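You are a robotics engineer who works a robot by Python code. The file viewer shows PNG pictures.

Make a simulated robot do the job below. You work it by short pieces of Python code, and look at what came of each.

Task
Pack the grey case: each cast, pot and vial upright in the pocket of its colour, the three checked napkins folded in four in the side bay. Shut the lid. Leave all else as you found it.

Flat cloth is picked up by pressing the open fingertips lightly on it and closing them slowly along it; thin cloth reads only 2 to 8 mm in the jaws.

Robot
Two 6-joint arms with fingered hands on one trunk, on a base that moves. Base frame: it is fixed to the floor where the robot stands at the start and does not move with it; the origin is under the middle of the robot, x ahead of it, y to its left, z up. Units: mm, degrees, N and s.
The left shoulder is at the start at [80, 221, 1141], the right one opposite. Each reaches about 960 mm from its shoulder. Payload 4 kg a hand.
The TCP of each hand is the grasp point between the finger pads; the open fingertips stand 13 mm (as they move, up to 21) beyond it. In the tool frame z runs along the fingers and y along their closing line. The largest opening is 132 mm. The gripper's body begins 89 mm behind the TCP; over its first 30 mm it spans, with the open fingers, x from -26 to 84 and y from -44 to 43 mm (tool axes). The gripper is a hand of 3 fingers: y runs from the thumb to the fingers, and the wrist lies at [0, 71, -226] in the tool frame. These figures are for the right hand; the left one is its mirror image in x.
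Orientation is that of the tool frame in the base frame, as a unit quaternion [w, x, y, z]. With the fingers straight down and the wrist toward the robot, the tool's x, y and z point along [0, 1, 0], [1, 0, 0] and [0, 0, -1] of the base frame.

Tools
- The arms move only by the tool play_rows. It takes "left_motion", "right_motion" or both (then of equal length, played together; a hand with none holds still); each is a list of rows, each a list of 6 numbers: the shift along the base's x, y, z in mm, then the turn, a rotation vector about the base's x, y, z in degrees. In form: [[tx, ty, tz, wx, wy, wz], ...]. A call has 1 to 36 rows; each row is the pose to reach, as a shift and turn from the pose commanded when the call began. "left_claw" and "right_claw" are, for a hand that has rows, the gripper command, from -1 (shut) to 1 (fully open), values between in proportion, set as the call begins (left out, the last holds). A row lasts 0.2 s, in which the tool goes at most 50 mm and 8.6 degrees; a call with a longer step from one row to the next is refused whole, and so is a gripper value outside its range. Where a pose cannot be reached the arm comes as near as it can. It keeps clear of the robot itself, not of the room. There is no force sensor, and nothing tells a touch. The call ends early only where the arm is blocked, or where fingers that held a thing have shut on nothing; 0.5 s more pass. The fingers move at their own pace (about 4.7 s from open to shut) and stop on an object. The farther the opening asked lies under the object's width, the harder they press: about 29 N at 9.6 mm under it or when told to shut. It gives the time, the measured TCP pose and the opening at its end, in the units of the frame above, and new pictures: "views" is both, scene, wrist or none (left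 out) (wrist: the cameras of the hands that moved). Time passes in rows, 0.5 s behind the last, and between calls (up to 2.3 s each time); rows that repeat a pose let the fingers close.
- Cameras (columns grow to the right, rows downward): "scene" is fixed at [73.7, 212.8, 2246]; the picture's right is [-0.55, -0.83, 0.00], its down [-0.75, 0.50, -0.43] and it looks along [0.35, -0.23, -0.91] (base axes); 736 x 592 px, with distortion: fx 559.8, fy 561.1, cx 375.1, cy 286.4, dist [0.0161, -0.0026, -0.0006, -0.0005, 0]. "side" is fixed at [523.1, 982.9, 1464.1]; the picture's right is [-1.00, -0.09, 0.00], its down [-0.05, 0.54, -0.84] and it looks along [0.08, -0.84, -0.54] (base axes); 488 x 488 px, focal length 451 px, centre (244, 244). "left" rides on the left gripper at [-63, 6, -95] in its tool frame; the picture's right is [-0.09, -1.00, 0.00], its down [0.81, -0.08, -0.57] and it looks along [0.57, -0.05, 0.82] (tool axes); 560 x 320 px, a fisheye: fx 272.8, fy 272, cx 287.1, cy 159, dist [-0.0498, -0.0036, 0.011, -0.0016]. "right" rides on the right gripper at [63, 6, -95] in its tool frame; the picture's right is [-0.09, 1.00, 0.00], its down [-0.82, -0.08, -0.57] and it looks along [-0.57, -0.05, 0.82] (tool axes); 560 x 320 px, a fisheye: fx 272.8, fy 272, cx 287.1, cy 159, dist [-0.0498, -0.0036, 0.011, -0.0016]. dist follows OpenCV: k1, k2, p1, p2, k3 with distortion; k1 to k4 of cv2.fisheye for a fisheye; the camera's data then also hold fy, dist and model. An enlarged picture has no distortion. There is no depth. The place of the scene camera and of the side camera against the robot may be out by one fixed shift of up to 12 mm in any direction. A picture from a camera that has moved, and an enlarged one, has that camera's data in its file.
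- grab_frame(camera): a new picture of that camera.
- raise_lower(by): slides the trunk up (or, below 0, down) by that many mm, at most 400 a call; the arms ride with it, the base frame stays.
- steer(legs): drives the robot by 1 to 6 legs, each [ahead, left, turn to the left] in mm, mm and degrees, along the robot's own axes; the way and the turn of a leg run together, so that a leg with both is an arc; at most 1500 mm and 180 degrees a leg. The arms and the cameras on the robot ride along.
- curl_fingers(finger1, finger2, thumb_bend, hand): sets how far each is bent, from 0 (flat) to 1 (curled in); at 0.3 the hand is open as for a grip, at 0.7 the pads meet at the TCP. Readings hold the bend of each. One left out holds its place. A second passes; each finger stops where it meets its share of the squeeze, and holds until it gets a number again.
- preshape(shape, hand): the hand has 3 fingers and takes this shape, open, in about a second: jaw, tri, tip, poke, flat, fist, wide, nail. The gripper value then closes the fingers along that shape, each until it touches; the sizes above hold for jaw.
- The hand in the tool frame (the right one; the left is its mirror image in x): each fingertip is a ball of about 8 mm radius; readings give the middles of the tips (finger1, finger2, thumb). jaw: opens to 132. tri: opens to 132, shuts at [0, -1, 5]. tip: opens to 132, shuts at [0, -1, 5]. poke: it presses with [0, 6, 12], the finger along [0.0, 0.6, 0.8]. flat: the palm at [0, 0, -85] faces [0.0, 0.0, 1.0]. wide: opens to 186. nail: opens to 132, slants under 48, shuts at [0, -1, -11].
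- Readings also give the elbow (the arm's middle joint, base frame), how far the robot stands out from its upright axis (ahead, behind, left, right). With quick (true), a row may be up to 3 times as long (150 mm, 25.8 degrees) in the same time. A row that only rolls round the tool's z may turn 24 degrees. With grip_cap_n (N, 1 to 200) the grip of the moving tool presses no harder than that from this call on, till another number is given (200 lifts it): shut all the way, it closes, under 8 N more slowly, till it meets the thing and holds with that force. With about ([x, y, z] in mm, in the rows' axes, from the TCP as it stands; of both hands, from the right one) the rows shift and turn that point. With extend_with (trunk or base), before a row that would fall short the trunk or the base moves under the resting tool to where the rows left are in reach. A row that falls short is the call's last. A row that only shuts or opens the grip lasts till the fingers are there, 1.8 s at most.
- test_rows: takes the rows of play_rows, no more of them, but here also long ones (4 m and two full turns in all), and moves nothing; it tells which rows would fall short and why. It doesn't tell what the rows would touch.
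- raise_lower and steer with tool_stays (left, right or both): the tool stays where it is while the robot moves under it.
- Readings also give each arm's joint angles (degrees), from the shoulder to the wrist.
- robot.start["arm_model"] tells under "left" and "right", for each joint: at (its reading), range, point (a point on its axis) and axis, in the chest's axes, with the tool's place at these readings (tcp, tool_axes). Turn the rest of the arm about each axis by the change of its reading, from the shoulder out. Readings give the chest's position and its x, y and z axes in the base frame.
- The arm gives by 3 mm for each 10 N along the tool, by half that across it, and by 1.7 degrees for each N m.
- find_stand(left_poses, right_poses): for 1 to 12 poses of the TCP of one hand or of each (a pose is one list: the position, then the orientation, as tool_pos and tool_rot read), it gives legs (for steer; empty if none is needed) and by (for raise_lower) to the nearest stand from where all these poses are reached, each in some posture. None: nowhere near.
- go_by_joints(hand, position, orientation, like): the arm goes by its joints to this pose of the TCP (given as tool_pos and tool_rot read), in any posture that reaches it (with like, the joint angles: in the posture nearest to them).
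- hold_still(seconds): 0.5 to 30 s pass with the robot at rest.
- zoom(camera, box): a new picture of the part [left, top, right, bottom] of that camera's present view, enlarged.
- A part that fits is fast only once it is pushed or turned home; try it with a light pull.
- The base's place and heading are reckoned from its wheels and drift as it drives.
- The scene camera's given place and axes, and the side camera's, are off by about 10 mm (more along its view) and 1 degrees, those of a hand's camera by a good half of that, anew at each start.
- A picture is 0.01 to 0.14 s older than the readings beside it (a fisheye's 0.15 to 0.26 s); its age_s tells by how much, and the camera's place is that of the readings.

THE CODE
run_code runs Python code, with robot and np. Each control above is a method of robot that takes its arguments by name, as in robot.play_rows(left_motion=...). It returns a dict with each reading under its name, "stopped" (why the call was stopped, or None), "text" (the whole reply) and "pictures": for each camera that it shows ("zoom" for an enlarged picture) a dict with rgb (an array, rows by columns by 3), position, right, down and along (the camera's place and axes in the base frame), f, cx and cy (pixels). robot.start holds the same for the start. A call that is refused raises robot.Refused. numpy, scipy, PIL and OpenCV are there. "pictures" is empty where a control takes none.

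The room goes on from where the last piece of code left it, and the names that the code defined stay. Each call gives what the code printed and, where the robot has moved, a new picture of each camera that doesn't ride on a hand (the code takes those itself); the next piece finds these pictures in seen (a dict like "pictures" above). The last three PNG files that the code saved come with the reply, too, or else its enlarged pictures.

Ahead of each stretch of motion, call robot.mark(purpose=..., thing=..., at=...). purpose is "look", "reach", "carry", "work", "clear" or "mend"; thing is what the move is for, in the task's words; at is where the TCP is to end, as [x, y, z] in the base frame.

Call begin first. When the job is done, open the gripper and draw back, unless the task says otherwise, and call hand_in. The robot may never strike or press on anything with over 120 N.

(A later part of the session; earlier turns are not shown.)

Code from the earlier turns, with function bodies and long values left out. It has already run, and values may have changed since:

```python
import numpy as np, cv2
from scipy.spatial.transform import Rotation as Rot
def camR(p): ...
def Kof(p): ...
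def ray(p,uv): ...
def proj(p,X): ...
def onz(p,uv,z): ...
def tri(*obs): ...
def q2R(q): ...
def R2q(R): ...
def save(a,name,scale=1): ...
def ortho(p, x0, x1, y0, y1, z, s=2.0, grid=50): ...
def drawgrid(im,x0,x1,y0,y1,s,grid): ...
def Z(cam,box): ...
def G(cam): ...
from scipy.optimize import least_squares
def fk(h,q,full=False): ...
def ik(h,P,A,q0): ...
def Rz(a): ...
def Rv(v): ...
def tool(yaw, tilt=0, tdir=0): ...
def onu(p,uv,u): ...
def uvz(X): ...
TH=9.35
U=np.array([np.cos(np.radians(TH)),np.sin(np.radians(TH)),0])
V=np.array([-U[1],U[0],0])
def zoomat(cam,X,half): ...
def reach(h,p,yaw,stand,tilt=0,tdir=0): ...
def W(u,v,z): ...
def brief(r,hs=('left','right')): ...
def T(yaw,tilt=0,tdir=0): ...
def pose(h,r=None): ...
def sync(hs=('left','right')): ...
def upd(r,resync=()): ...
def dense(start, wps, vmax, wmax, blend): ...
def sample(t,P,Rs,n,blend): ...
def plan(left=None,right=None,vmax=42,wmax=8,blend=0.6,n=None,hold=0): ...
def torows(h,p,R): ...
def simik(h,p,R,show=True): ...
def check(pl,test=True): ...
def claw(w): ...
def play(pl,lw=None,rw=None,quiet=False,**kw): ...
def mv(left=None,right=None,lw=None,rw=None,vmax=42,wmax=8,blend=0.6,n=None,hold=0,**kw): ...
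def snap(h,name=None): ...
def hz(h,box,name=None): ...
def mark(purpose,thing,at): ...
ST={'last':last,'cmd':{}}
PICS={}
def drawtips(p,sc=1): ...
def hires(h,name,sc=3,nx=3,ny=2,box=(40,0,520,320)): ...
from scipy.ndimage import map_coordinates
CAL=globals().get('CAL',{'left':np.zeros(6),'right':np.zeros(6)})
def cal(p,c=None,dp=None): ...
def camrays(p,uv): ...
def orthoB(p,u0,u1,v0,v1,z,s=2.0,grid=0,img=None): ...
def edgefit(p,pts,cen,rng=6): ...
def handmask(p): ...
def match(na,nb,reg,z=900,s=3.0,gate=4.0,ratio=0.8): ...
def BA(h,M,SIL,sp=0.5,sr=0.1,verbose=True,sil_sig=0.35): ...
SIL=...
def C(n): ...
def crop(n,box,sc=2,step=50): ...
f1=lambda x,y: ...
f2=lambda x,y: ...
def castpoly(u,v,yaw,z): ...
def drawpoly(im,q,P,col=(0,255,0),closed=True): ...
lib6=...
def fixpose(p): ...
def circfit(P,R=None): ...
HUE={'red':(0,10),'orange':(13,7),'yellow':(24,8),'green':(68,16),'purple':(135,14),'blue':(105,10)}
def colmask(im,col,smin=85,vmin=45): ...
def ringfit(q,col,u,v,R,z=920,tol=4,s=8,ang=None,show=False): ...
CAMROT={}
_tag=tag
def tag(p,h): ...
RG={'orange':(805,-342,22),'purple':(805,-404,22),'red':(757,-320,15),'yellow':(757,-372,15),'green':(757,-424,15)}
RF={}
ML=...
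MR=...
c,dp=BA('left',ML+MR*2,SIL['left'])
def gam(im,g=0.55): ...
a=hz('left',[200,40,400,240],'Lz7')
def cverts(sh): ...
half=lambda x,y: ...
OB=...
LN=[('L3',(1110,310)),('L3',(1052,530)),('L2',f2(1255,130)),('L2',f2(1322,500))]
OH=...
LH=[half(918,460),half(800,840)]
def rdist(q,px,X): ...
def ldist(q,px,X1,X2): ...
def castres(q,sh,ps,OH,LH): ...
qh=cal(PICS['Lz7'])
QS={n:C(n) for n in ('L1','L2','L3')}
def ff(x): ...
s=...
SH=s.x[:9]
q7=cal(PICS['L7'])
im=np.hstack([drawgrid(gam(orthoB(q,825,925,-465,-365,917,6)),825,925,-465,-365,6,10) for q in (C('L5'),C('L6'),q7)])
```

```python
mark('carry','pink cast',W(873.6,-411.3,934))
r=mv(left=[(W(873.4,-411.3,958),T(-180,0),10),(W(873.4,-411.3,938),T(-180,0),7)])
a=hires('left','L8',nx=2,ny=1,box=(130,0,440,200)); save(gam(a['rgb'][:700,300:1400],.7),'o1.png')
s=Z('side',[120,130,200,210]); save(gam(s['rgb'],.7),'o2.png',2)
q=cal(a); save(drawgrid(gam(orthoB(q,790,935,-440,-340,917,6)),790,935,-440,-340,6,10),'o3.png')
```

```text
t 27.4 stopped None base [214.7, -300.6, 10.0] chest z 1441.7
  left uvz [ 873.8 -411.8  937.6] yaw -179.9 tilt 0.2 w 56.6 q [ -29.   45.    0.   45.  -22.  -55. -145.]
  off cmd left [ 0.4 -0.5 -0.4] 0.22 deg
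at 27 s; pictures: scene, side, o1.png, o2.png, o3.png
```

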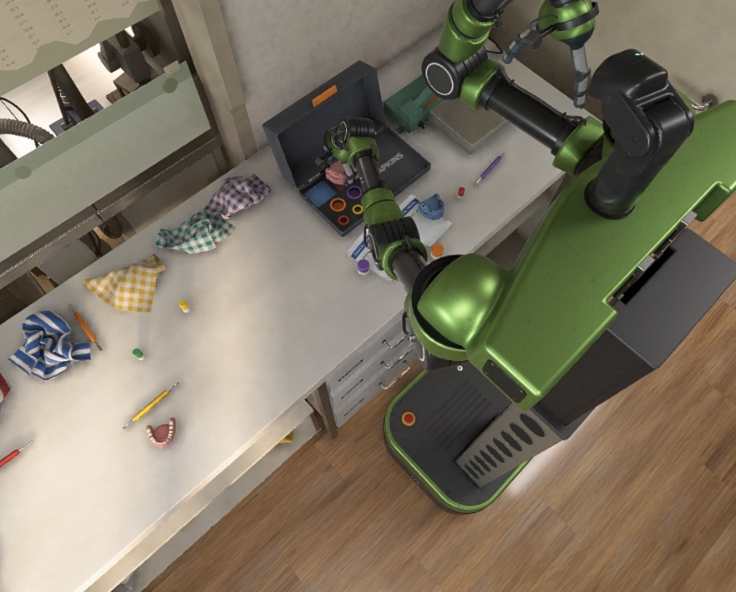

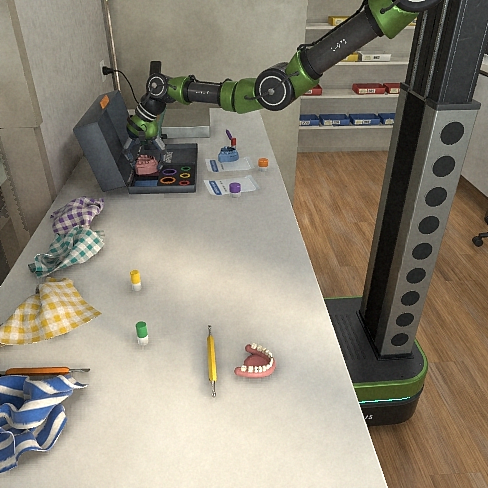

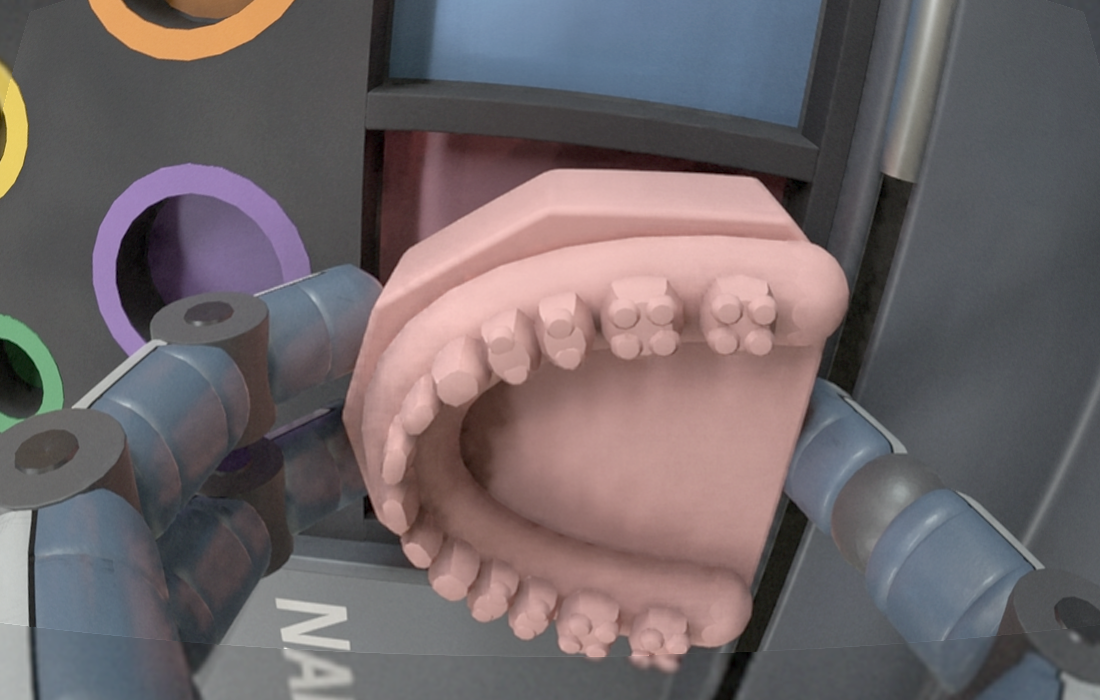

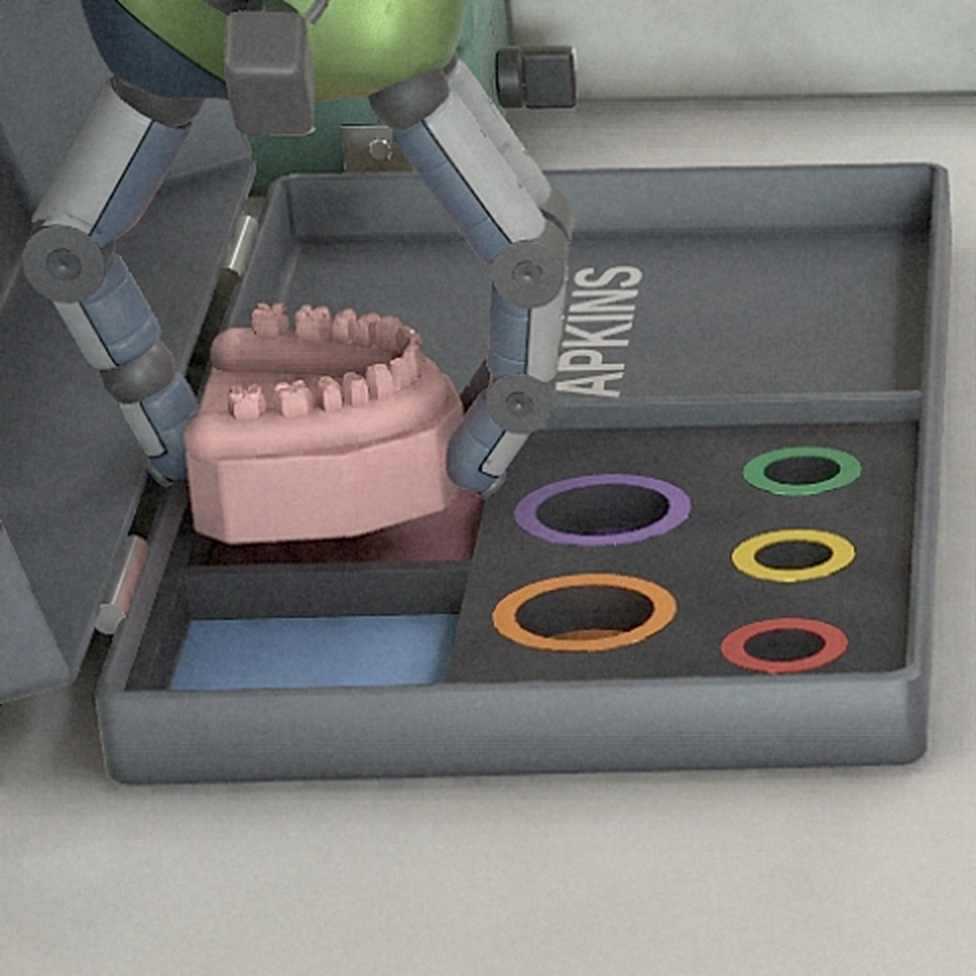

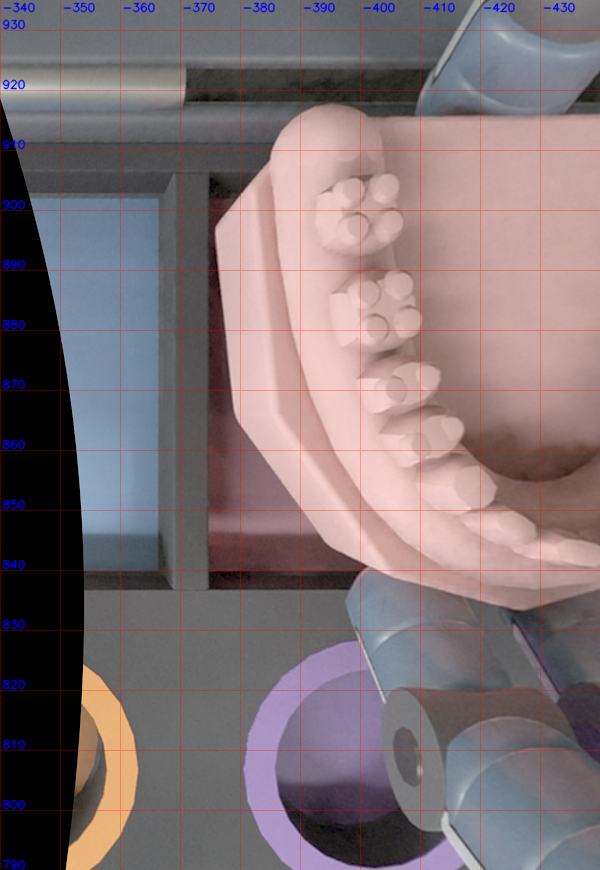

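```python
r=mv(left=[(W(873.0,-412.8,936.5),T(-180,0),3),(W(873.0,-412.8,932.5),T(-180,0),3)])
a=hires('left','L9',nx=2,ny=1,box=(130,0,440,200))
s=Z('side',[120,130,200,210]); save(gam(s['rgb'],.7),'o2.png',2)
q=cal(a); save(drawgrid(gam(orthoB(q,820,935,-440,-340,917,8)),820,935,-440,-340,8,10),'o3.png')
```

```text
t 28.3 stopped None base [214.7, -300.6, 10.0] chest z 1441.8
  left uvz [ 874.6 -413.2  937.4] yaw -179.7 tilt 0.7 w 56.6 q [ -29.   45.    0.   44.  -22.  -54. -144.]
  off cmd left [ 1.6 -0.4  4.9] 0.73 deg
at 28 s; pictures: scene, side, o2.png, o3.png
```

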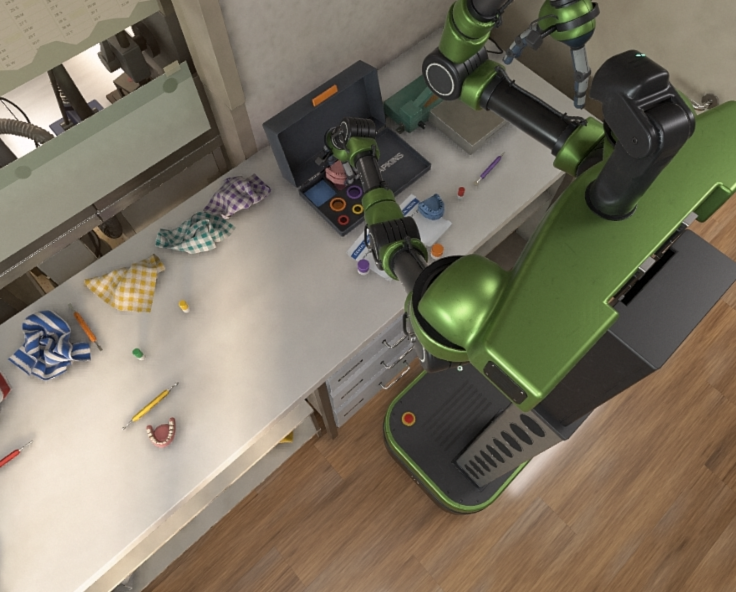

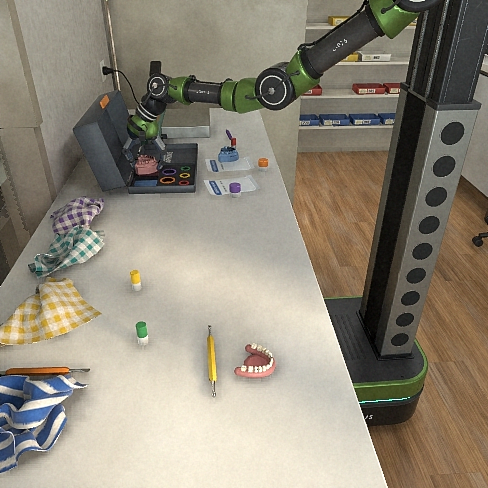

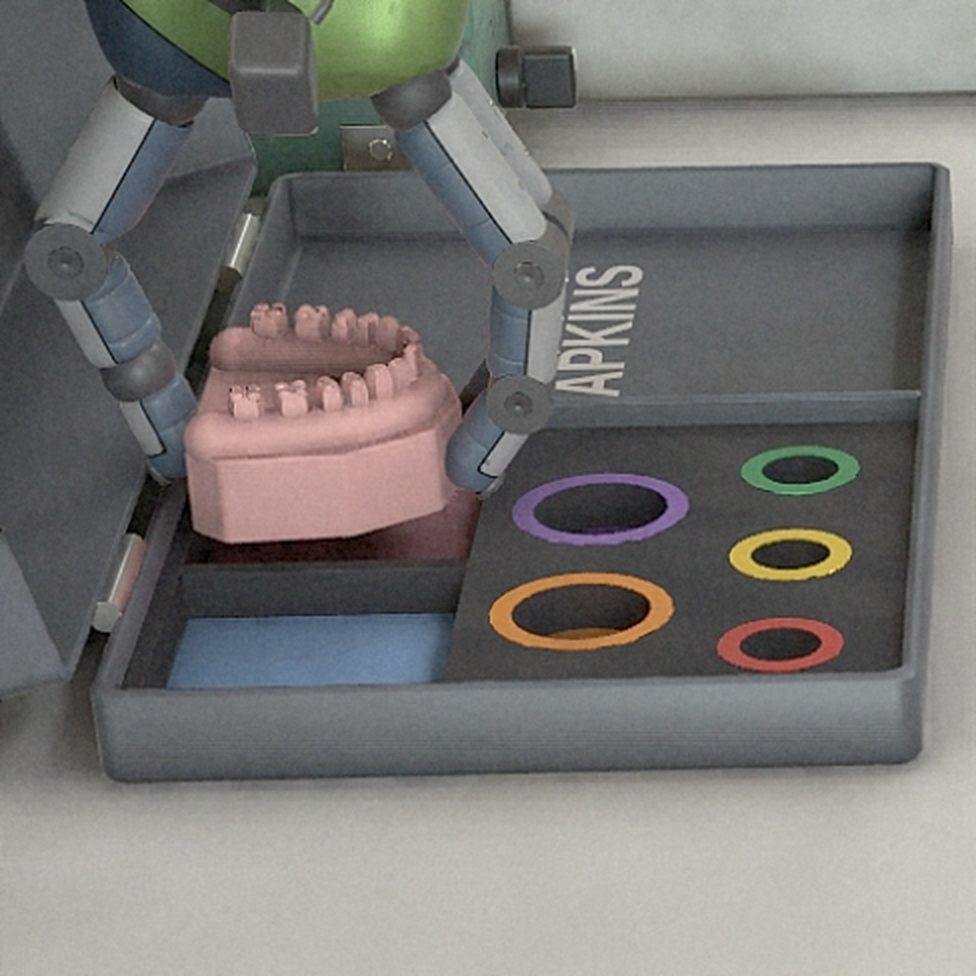

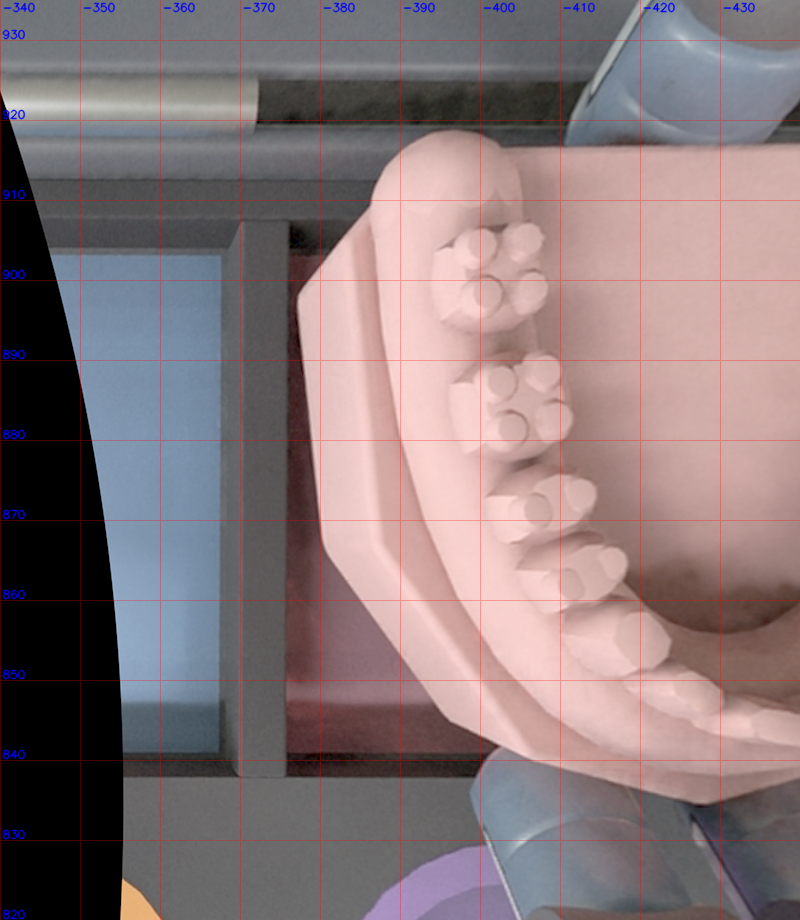

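```python
r=mv(left=[(W(873.6,-412.8,939.5),T(-180,0),5),(W(873.6,-414.3,939.8),T(-180,0),3)],blend=0)
a=hires('left','L10',nx=2,ny=1,box=(130,0,440,200))
s=Z('side',[120,130,200,210]); save(gam(s['rgb'],.7),'o2.png',2)
q=cal(a); save(drawgrid(gam(orthoB(q,820,935,-440,-340,917,8)),820,935,-440,-340,8,10),'o3.png')
print(uvz(q['position']))
```

```text
t 29.7 stopped None base [214.7, -300.6, 10.0] chest z 1441.7
  left uvz [ 872.9 -414.   939.9] yaw -179.7 tilt 0.1 w 56.5 q [ -29.   45.    0.   45.  -22.  -56. -144.]
  off cmd left [-0.7  0.3  0.1] 0.33 deg
[ 862.5 -352.2 1041.5]
at 30 s; pictures: scene, side, o2.png, o3.png
```

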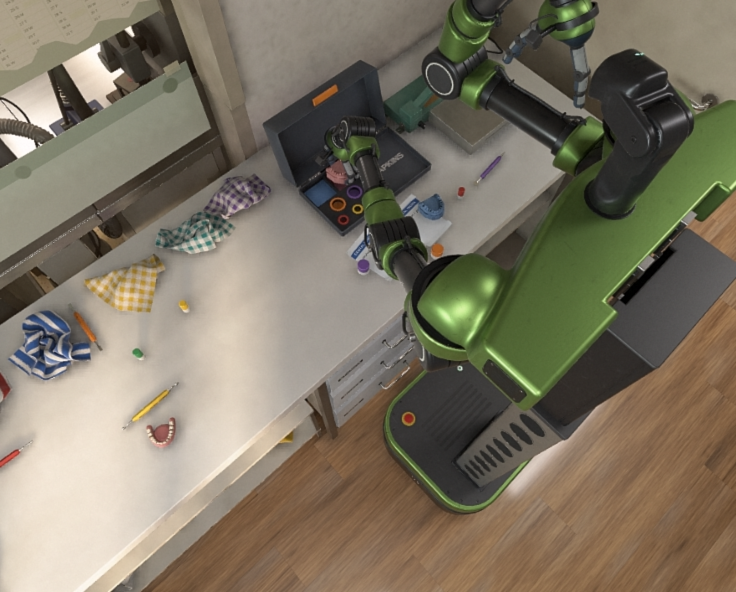

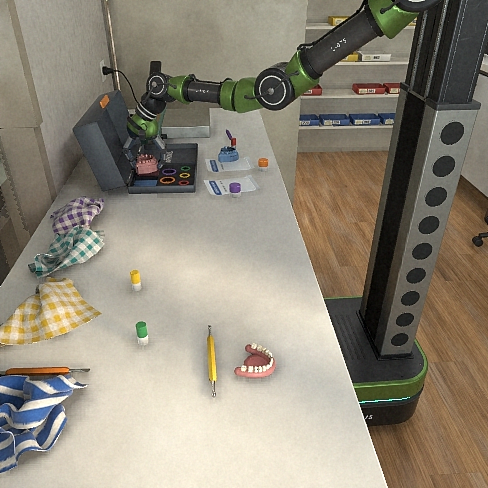

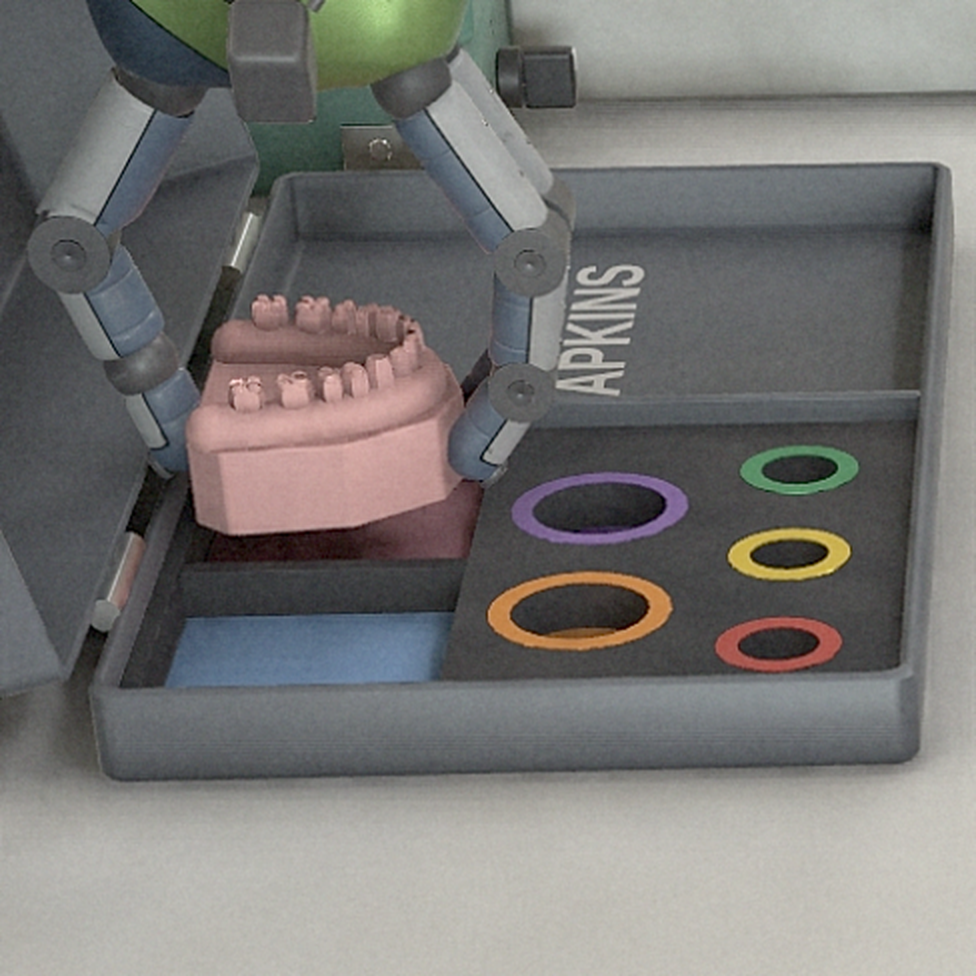

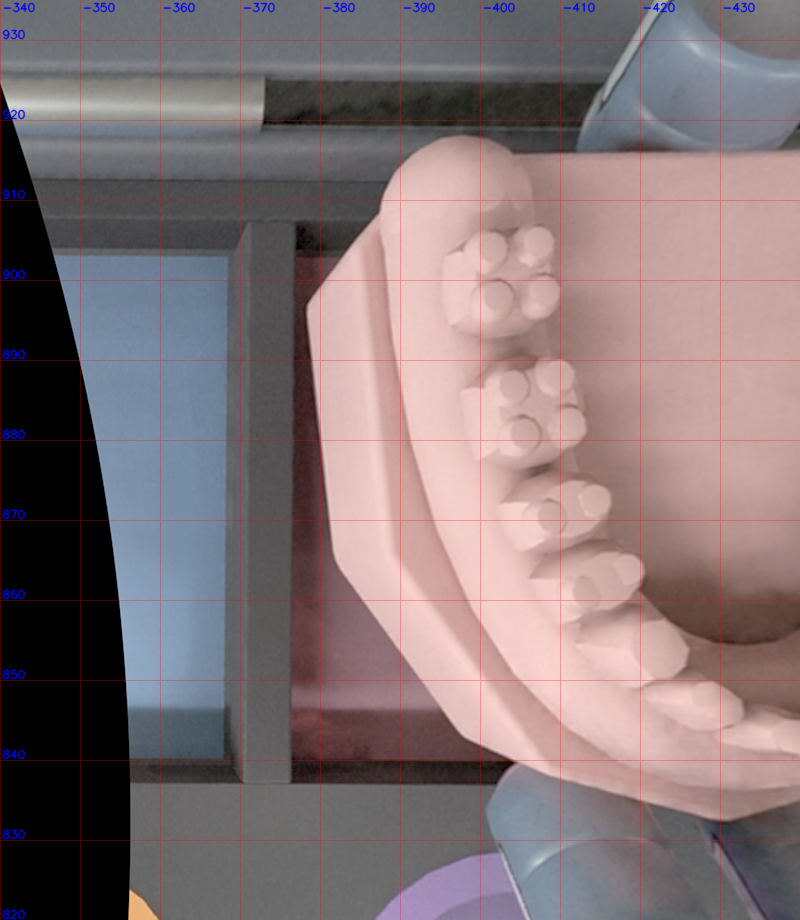

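```python
r=mv(left=[(W(874.4,-416.0,940.0),T(-180,0),3)],blend=0)
a=hires('left','L11',nx=2,ny=1,box=(130,0,440,200))
s=Z('side',[120,130,200,210]); save(gam(s['rgb'],.7),'o2.png',2)
q=cal(a); save(drawgrid(gam(orthoB(q,820,935,-440,-340,917,8)),820,935,-440,-340,8,10),'o3.png')
print(uvz(q['position']))
```

```text
t 30.3 stopped None base [214.7, -300.6, 10.0] chest z 1441.7
  left uvz [ 874.  -416.   939.9] yaw -179.7 tilt 0.1 w 56.5 q [ -29.   46.    0.   44.  -22.  -56. -144.]
  off cmd left [-0.4 -0.  -0.1] 0.33 deg
[ 863.5 -354.2 1041.5]
at 30 s; pictures: scene, side, o2.png, o3.png
```

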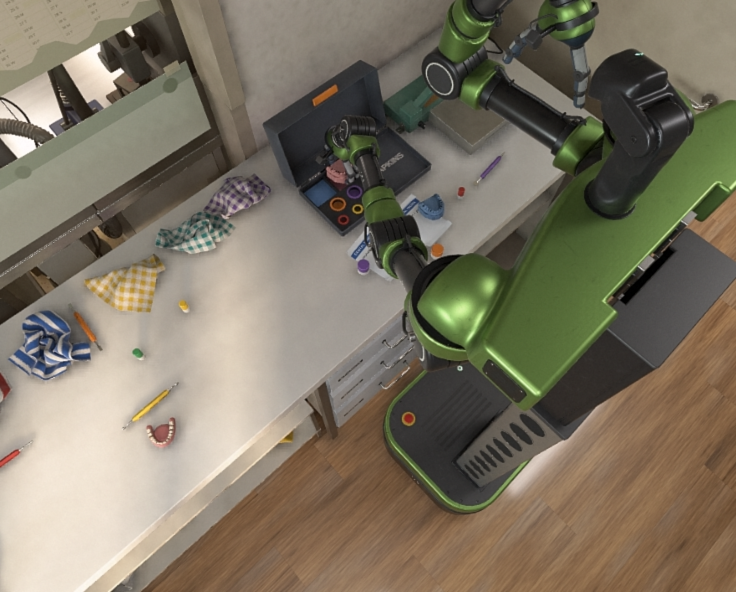

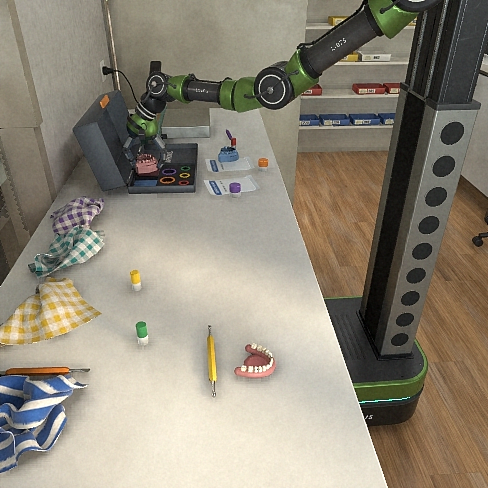

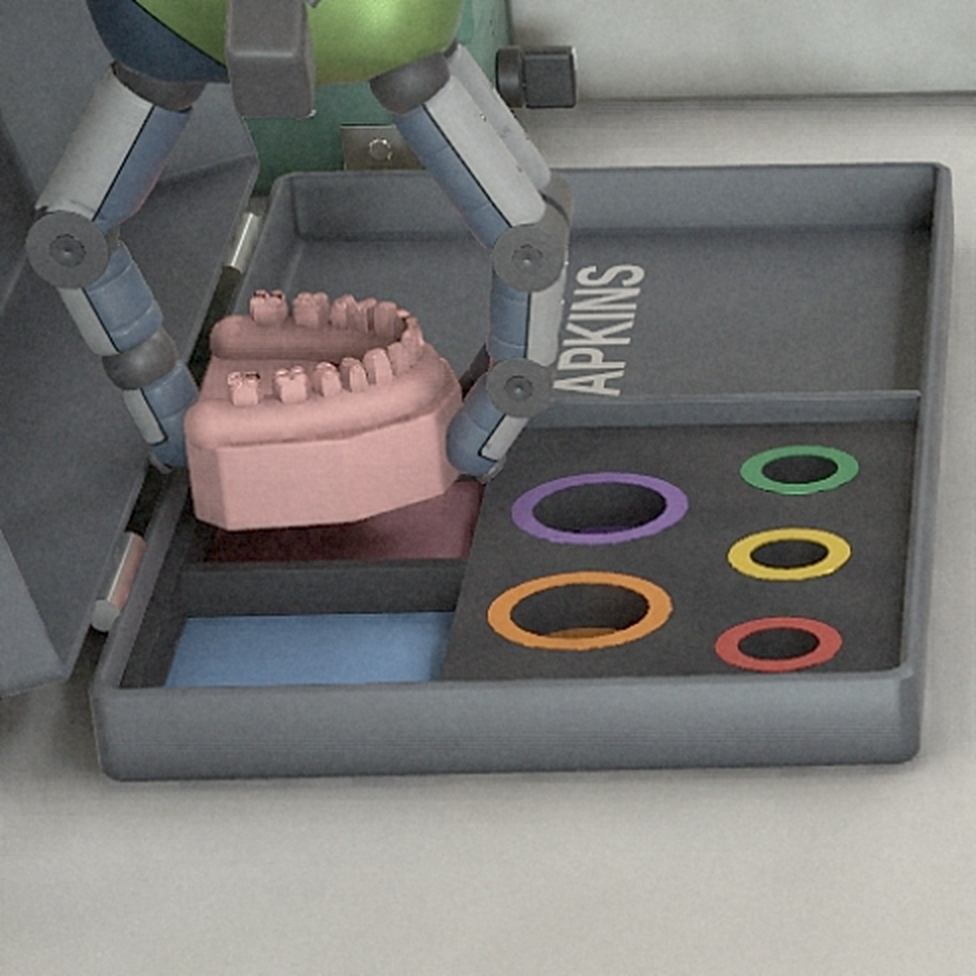

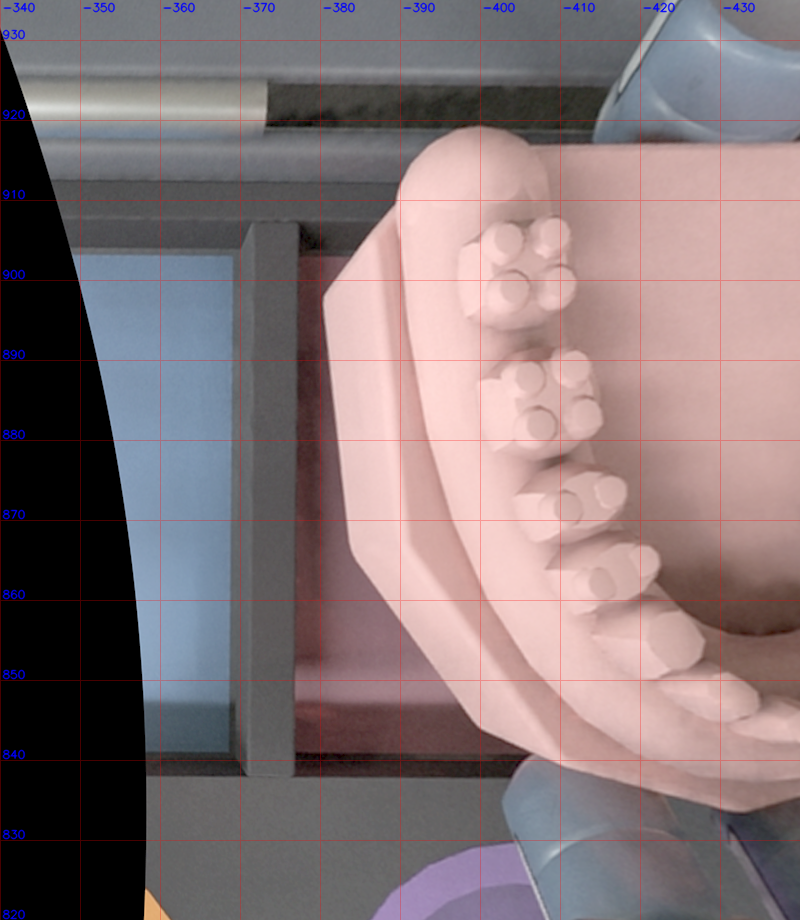

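```python
mark('clear','pink cast',pose('left')[0])
r=mv(left=[ST['cmd']['left']],lw=72,n=2)
a=hires('left','L12',nx=2,ny=1,box=(130,0,440,200)); save(gam(a['rgb'][:700,300:1400],.7),'o1.png')
s=Z('side',[120,130,200,210]); save(gam(s['rgb'],.7),'o2.png',2)
```

```text
t 32.2 stopped None base [214.7, -300.6, 10.0] chest z 1441.7
  left uvz [ 872.6 -416.2  940.6] yaw -179.9 tilt 0.1 w 69.8 q [ -29.   46.    0.   44.  -22.  -56. -144.]
  off cmd left [-1.8 -0.2  0.6] 0.18 deg
at 32 s; pictures: scene, side, o1.png, o2.png
```

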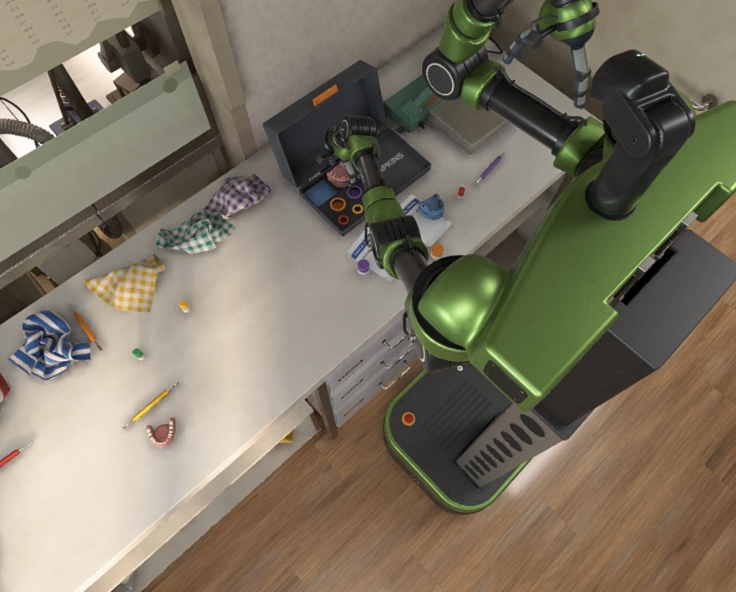

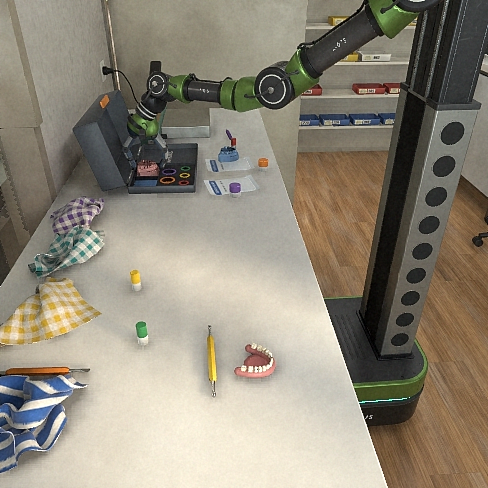

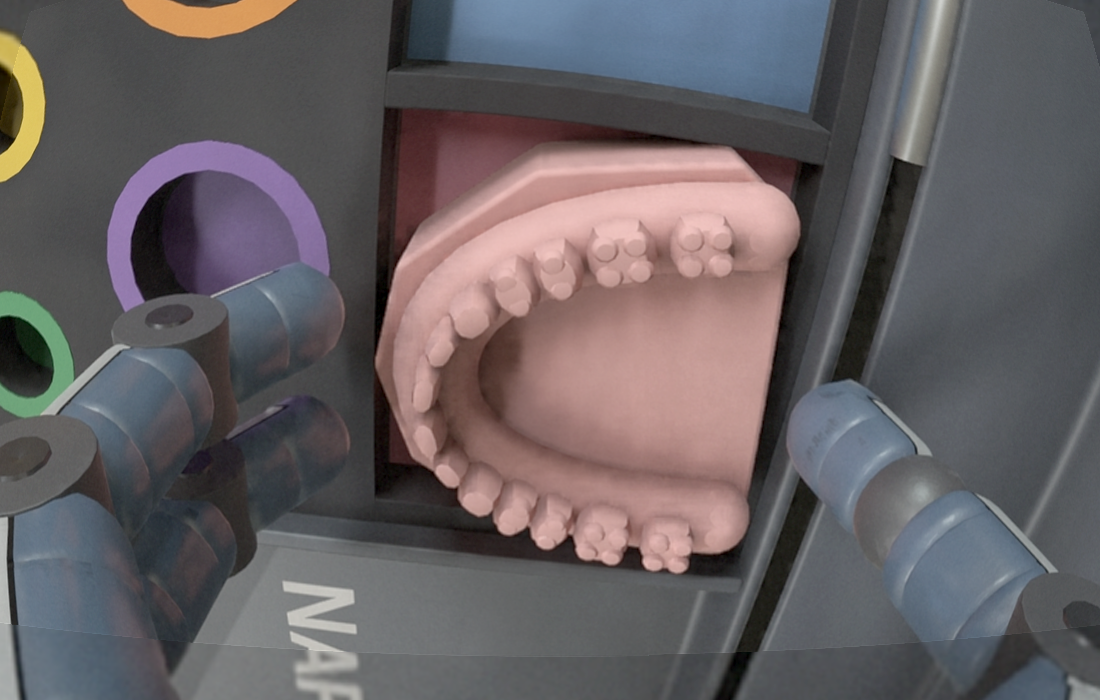

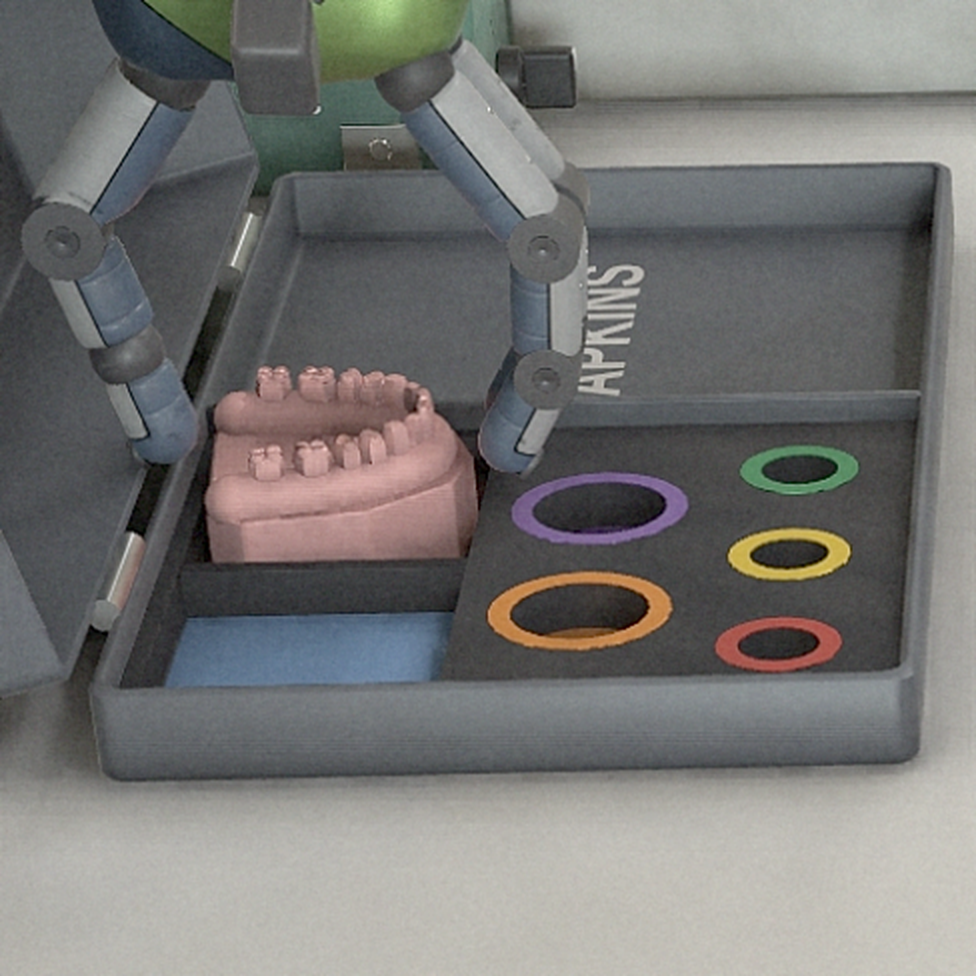

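```python
a=hz('left',[205,25,385,205],'Lz12'); save(gam(a['rgb'],.8),'o1.png',2)
s=Z('scene',[320,155,365,200]); save(gam(s['rgb'],.8),'o2.png',1)
```

```text
at 32 s; pictures: o1.png, o2.png
```

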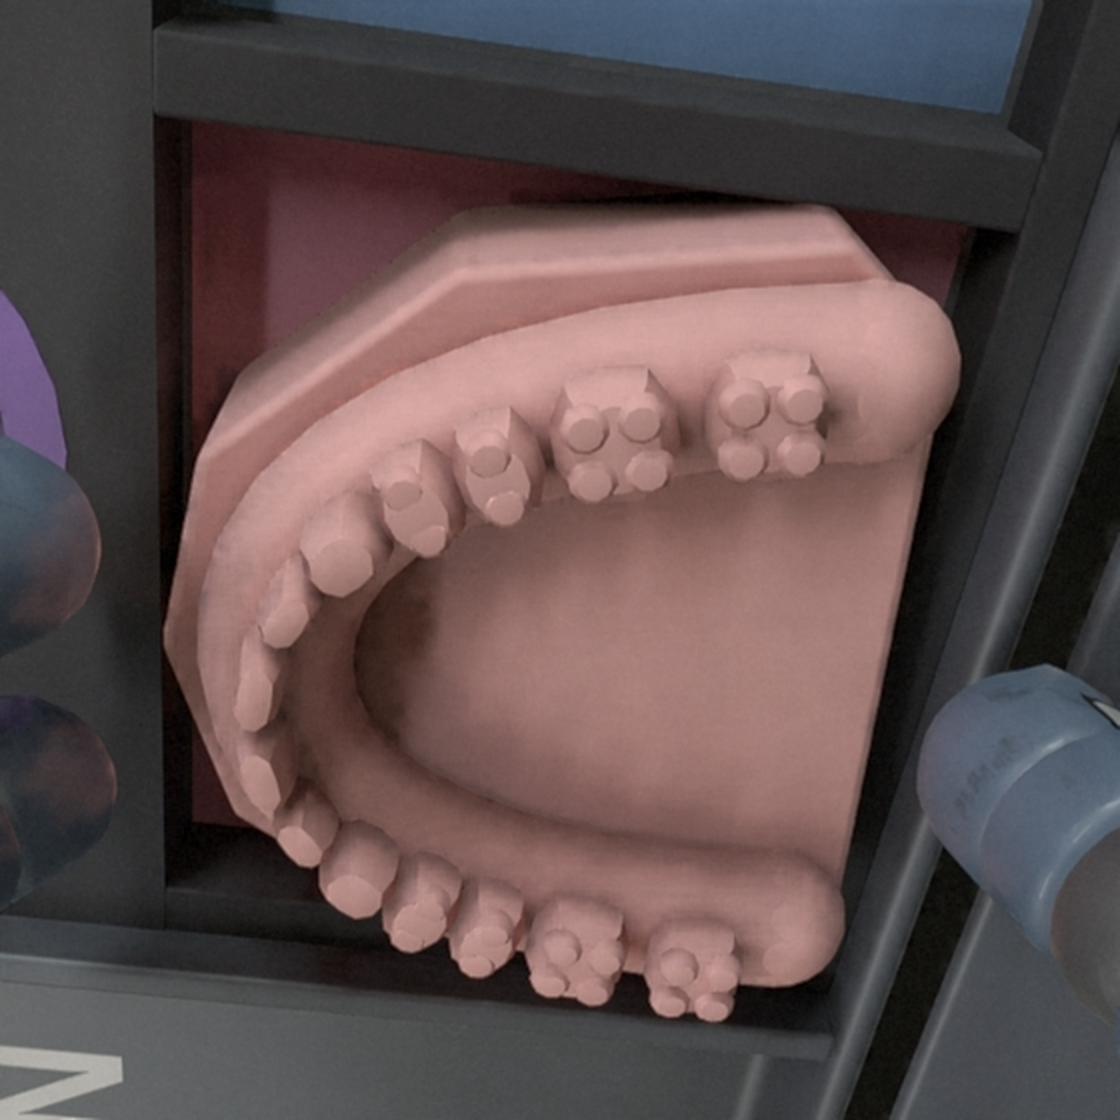

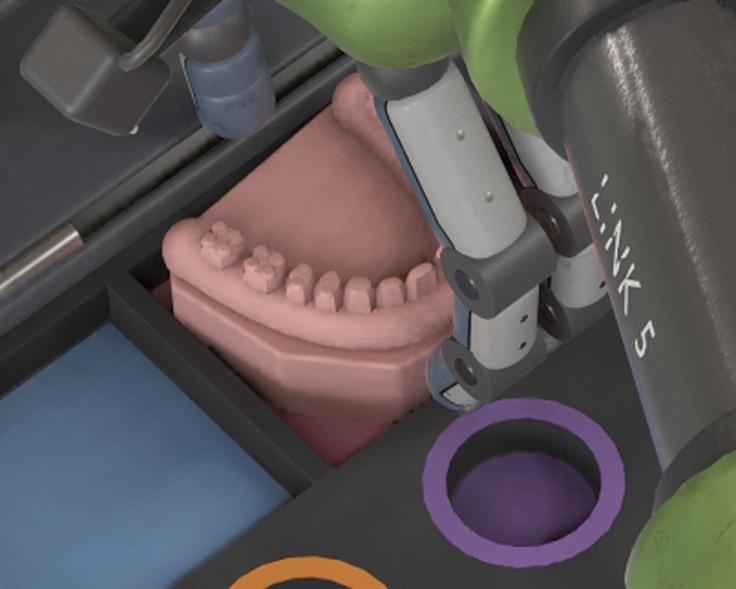

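```python
q=cal(PICS['Lz12'])
O=[('B',0,half(462,211)),('A',0,half(830,207)),('B',1,half(458,275)),('C',0,half(238,376)),('C',1,half(200,458)),('D',1,half(165,636)),('C2',1,half(238,815))]
s=least_squares(lambda x:castres(q,SH,x,O,[half(922,460),half(845,880)]),[872,-415,904,-180,0,0]); print(s.x,np.sqrt(np.mean(s.fun**2)))
s=least_squares(lambda x:castres(cal(PICS['Lz7']),SH,x,OH,LH),[872,-405,957,-180,0,0]); print('held',s.x,np.sqrt(np.mean(s.fun**2)))
# vials from earlier views
for n,g in (('yellow',(843,170)),('green',(811,323))):
    pass
save(np.hstack([orthoB(C(n),790,880,120,340,940,3,10) for n in ('L1','L2')]),'o1.png')
print(uvz(tri((C('L0'),(195,158)),(C('L2'),(433/.75,648/.75)))[0]))
```

```text
[ 872.3 -416.1  904.  -175.6    0.8   -2.2] 0.48964031057031726
held [ 869.2 -404.6  956.7 -179.4    1.9   -1.2] 0.23928362596128025
[831.4 156.4 937.4]
at 32 s; pictures: o1.png
```

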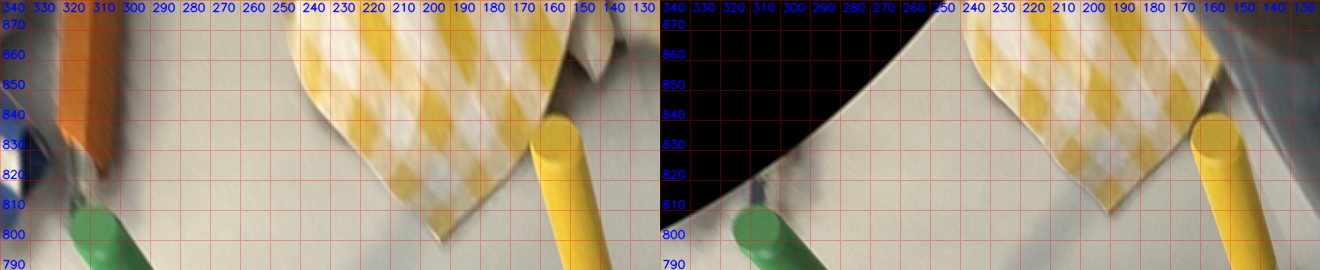

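```python
pl=plan(left=[(W(868,-412,975),T(-180,0),20),(W(820,-330,1020),T(-172,0)),(W(790,-50,1020),T(-138,0)),(W(812,120,1000),T(-120,0))]); check(pl)
if simik('left',*pl['left'],False)[:,7].max()<2:
    mark('reach','yellow vial',W(835,155,935))
    r=play(pl,lw=50); a=hires('left','L13'); save(a['rgb'],'o1.png',.75)
    print(r['left_fingertips'])
for tg in [(W(560,-560,1120),130),(W(600,-540,1030),155)]:
    C_=np.array(r['chest axes']).T; q,e=ik('right',C_.T@(tg[0]-r['chest position']),C_.T@T(tg[1]),[0,0,0,110,-20,-80,-130]); print(q,e)
```

```text
left rows 16 maxerr 0 at 1 min [ -29.   23.    0.   49.  -26.  -87. -150.] max [  17.   45.    0.   97.  -20.  -59. -140.] end [  17.   31.    0.   79.  -26.  -80. -140.]
every row is in reach
left fingertips at the last pose, as now bent (base frame): [[755.0, 213.0, 995.0], [777.0, 205.0, 995.0], [797.0, 291.0, 996.0]]
t 36.7 stopped None base [214.7, -300.6, 10.0] chest z 1441.7
  left uvz [811.7 120.1 999.4] yaw -120.3 tilt 0.1 w 50.1 q [  17.   31.    0.   80.  -26.  -80. -141.]
  off cmd left [-0.3  0.1 -0.6] 0.35 deg
[[-12.5, 32.2, 4.8], [11.7, 32.6, 4.9], [-0.7, -33.9, 4.2]]
[  -8.8    0.8    0.   145.8  -38.3 -115.  -147.5] 17.393888653797255
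[  -7.6   -5.1    0.   135.1  -20.7  -94.6 -155.1] 5.090766972757658e-11
at 37 s; pictures: scene, side, o1.png
```

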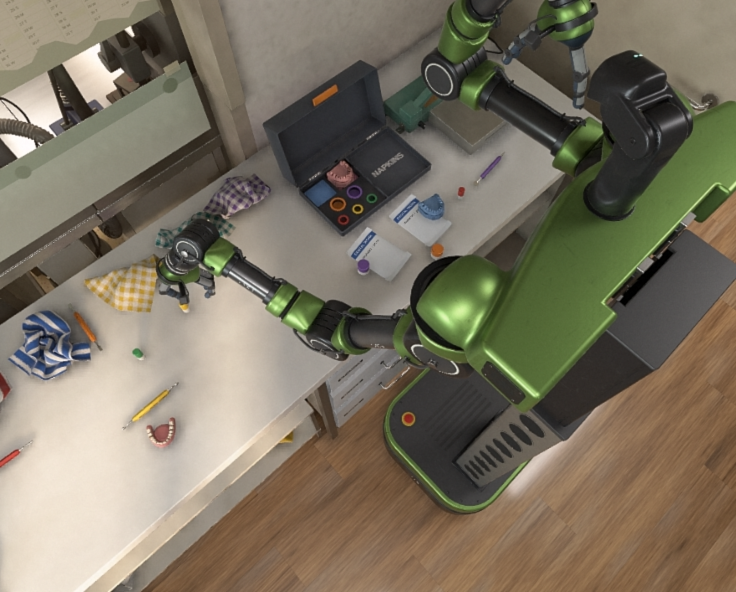

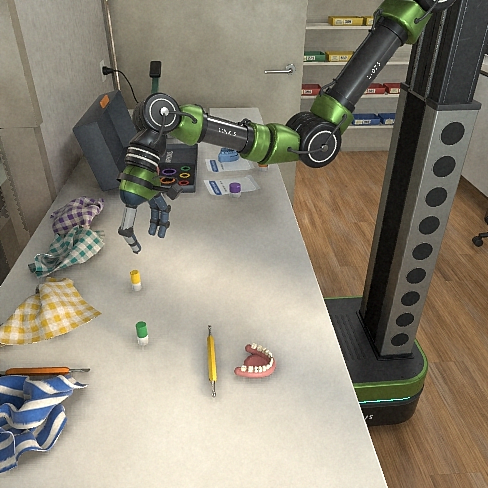

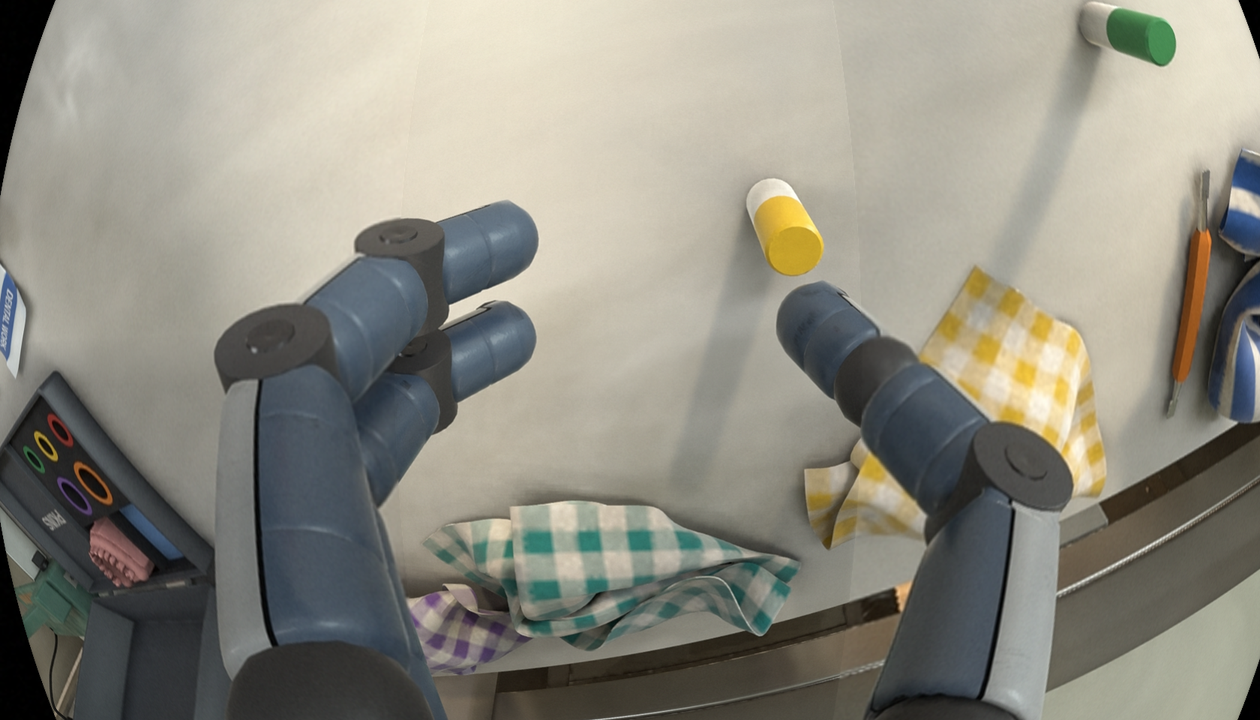

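```python
def ikw(h,P,R,q0):
    r=ST['last']; C_=np.array(r['chest axes']).T
    return ik(h,C_.T@(P-r['chest position']),C_.T@R,q0)
P,R=W(590,-570,1085),T(125,14,0)
q,e=ikw('right',P,R,[0,0,0,110,-20,-80,-130]); print(q,e)
q0=np.array(ST['last']['right_joint angles']); C_=np.array(ST['last']['chest axes']).T
for s in np.linspace(0,1,9):
    p_,A_,pts=fk('right',q0+(q-q0)*s,True); print(round(s,2),uvz(C_@p_+ST['last']['chest position']),uvz(C_@pts[5]+ST['last']['chest position']))
mark('reach','blue cast',W(620,-530,920))
try:
    r=upd(robot.go_by_joints(hand='right',position=P.tolist(),orientation=R2q(Rot.from_matrix(R)),like=q.tolist()),('right',)); brief(r)
    a=hires('right','R1'); save(a['rgb'],'o1.png',.75)
except robot.Refused as ex: print('refused',ex)
```

```text
[  -8.4   -6.6    0.   144.7  -38.  -100.6 -131.8] 4.5758625771817337e-11
0.0 [ 438.5 -530.  1527.4] [ 509.  -529.1 1753.1]
0.12 [ 359.9 -489.4 1554.8] [ 548.  -523.  1694.1]
0.25 [ 348.8 -447.7 1637.2] [ 574.7 -517.5 1631. ]
0.38 [ 429.9 -417.5 1713. ] [ 588.8 -512.9 1566.2]
0.5 [ 577.1 -410.8 1716.5] [ 590.7 -509.6 1502.1]
0.62 [ 722.5 -433.2 1615.1] [ 581.1 -507.7 1440.9]
0.75 [ 791.2 -478.9 1430.8] [ 561.1 -507.5 1384.8]
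0.88 [ 742.2 -531.5 1229.3] [ 532.1 -509.  1335.4]
1.0 [ 590. -570. 1085.] [ 496.  -512.1 1294.1]
t 43.4 stopped None base [214.7, -300.6, 10.0] chest z 1441.7
  left uvz [811.6 120.2 999.4] yaw -119.9 tilt 0.1 w 50.1 q [  17.   31.    0.   80.  -26.  -80. -140.]
  right uvz [ 590.1 -569.6 1084.9] yaw 124.1 tilt 14.0 w 131.8 q [  -9.   -7.    0.  145.  -38. -101. -132.]
at 43 s; pictures: scene, side, o1.png
```

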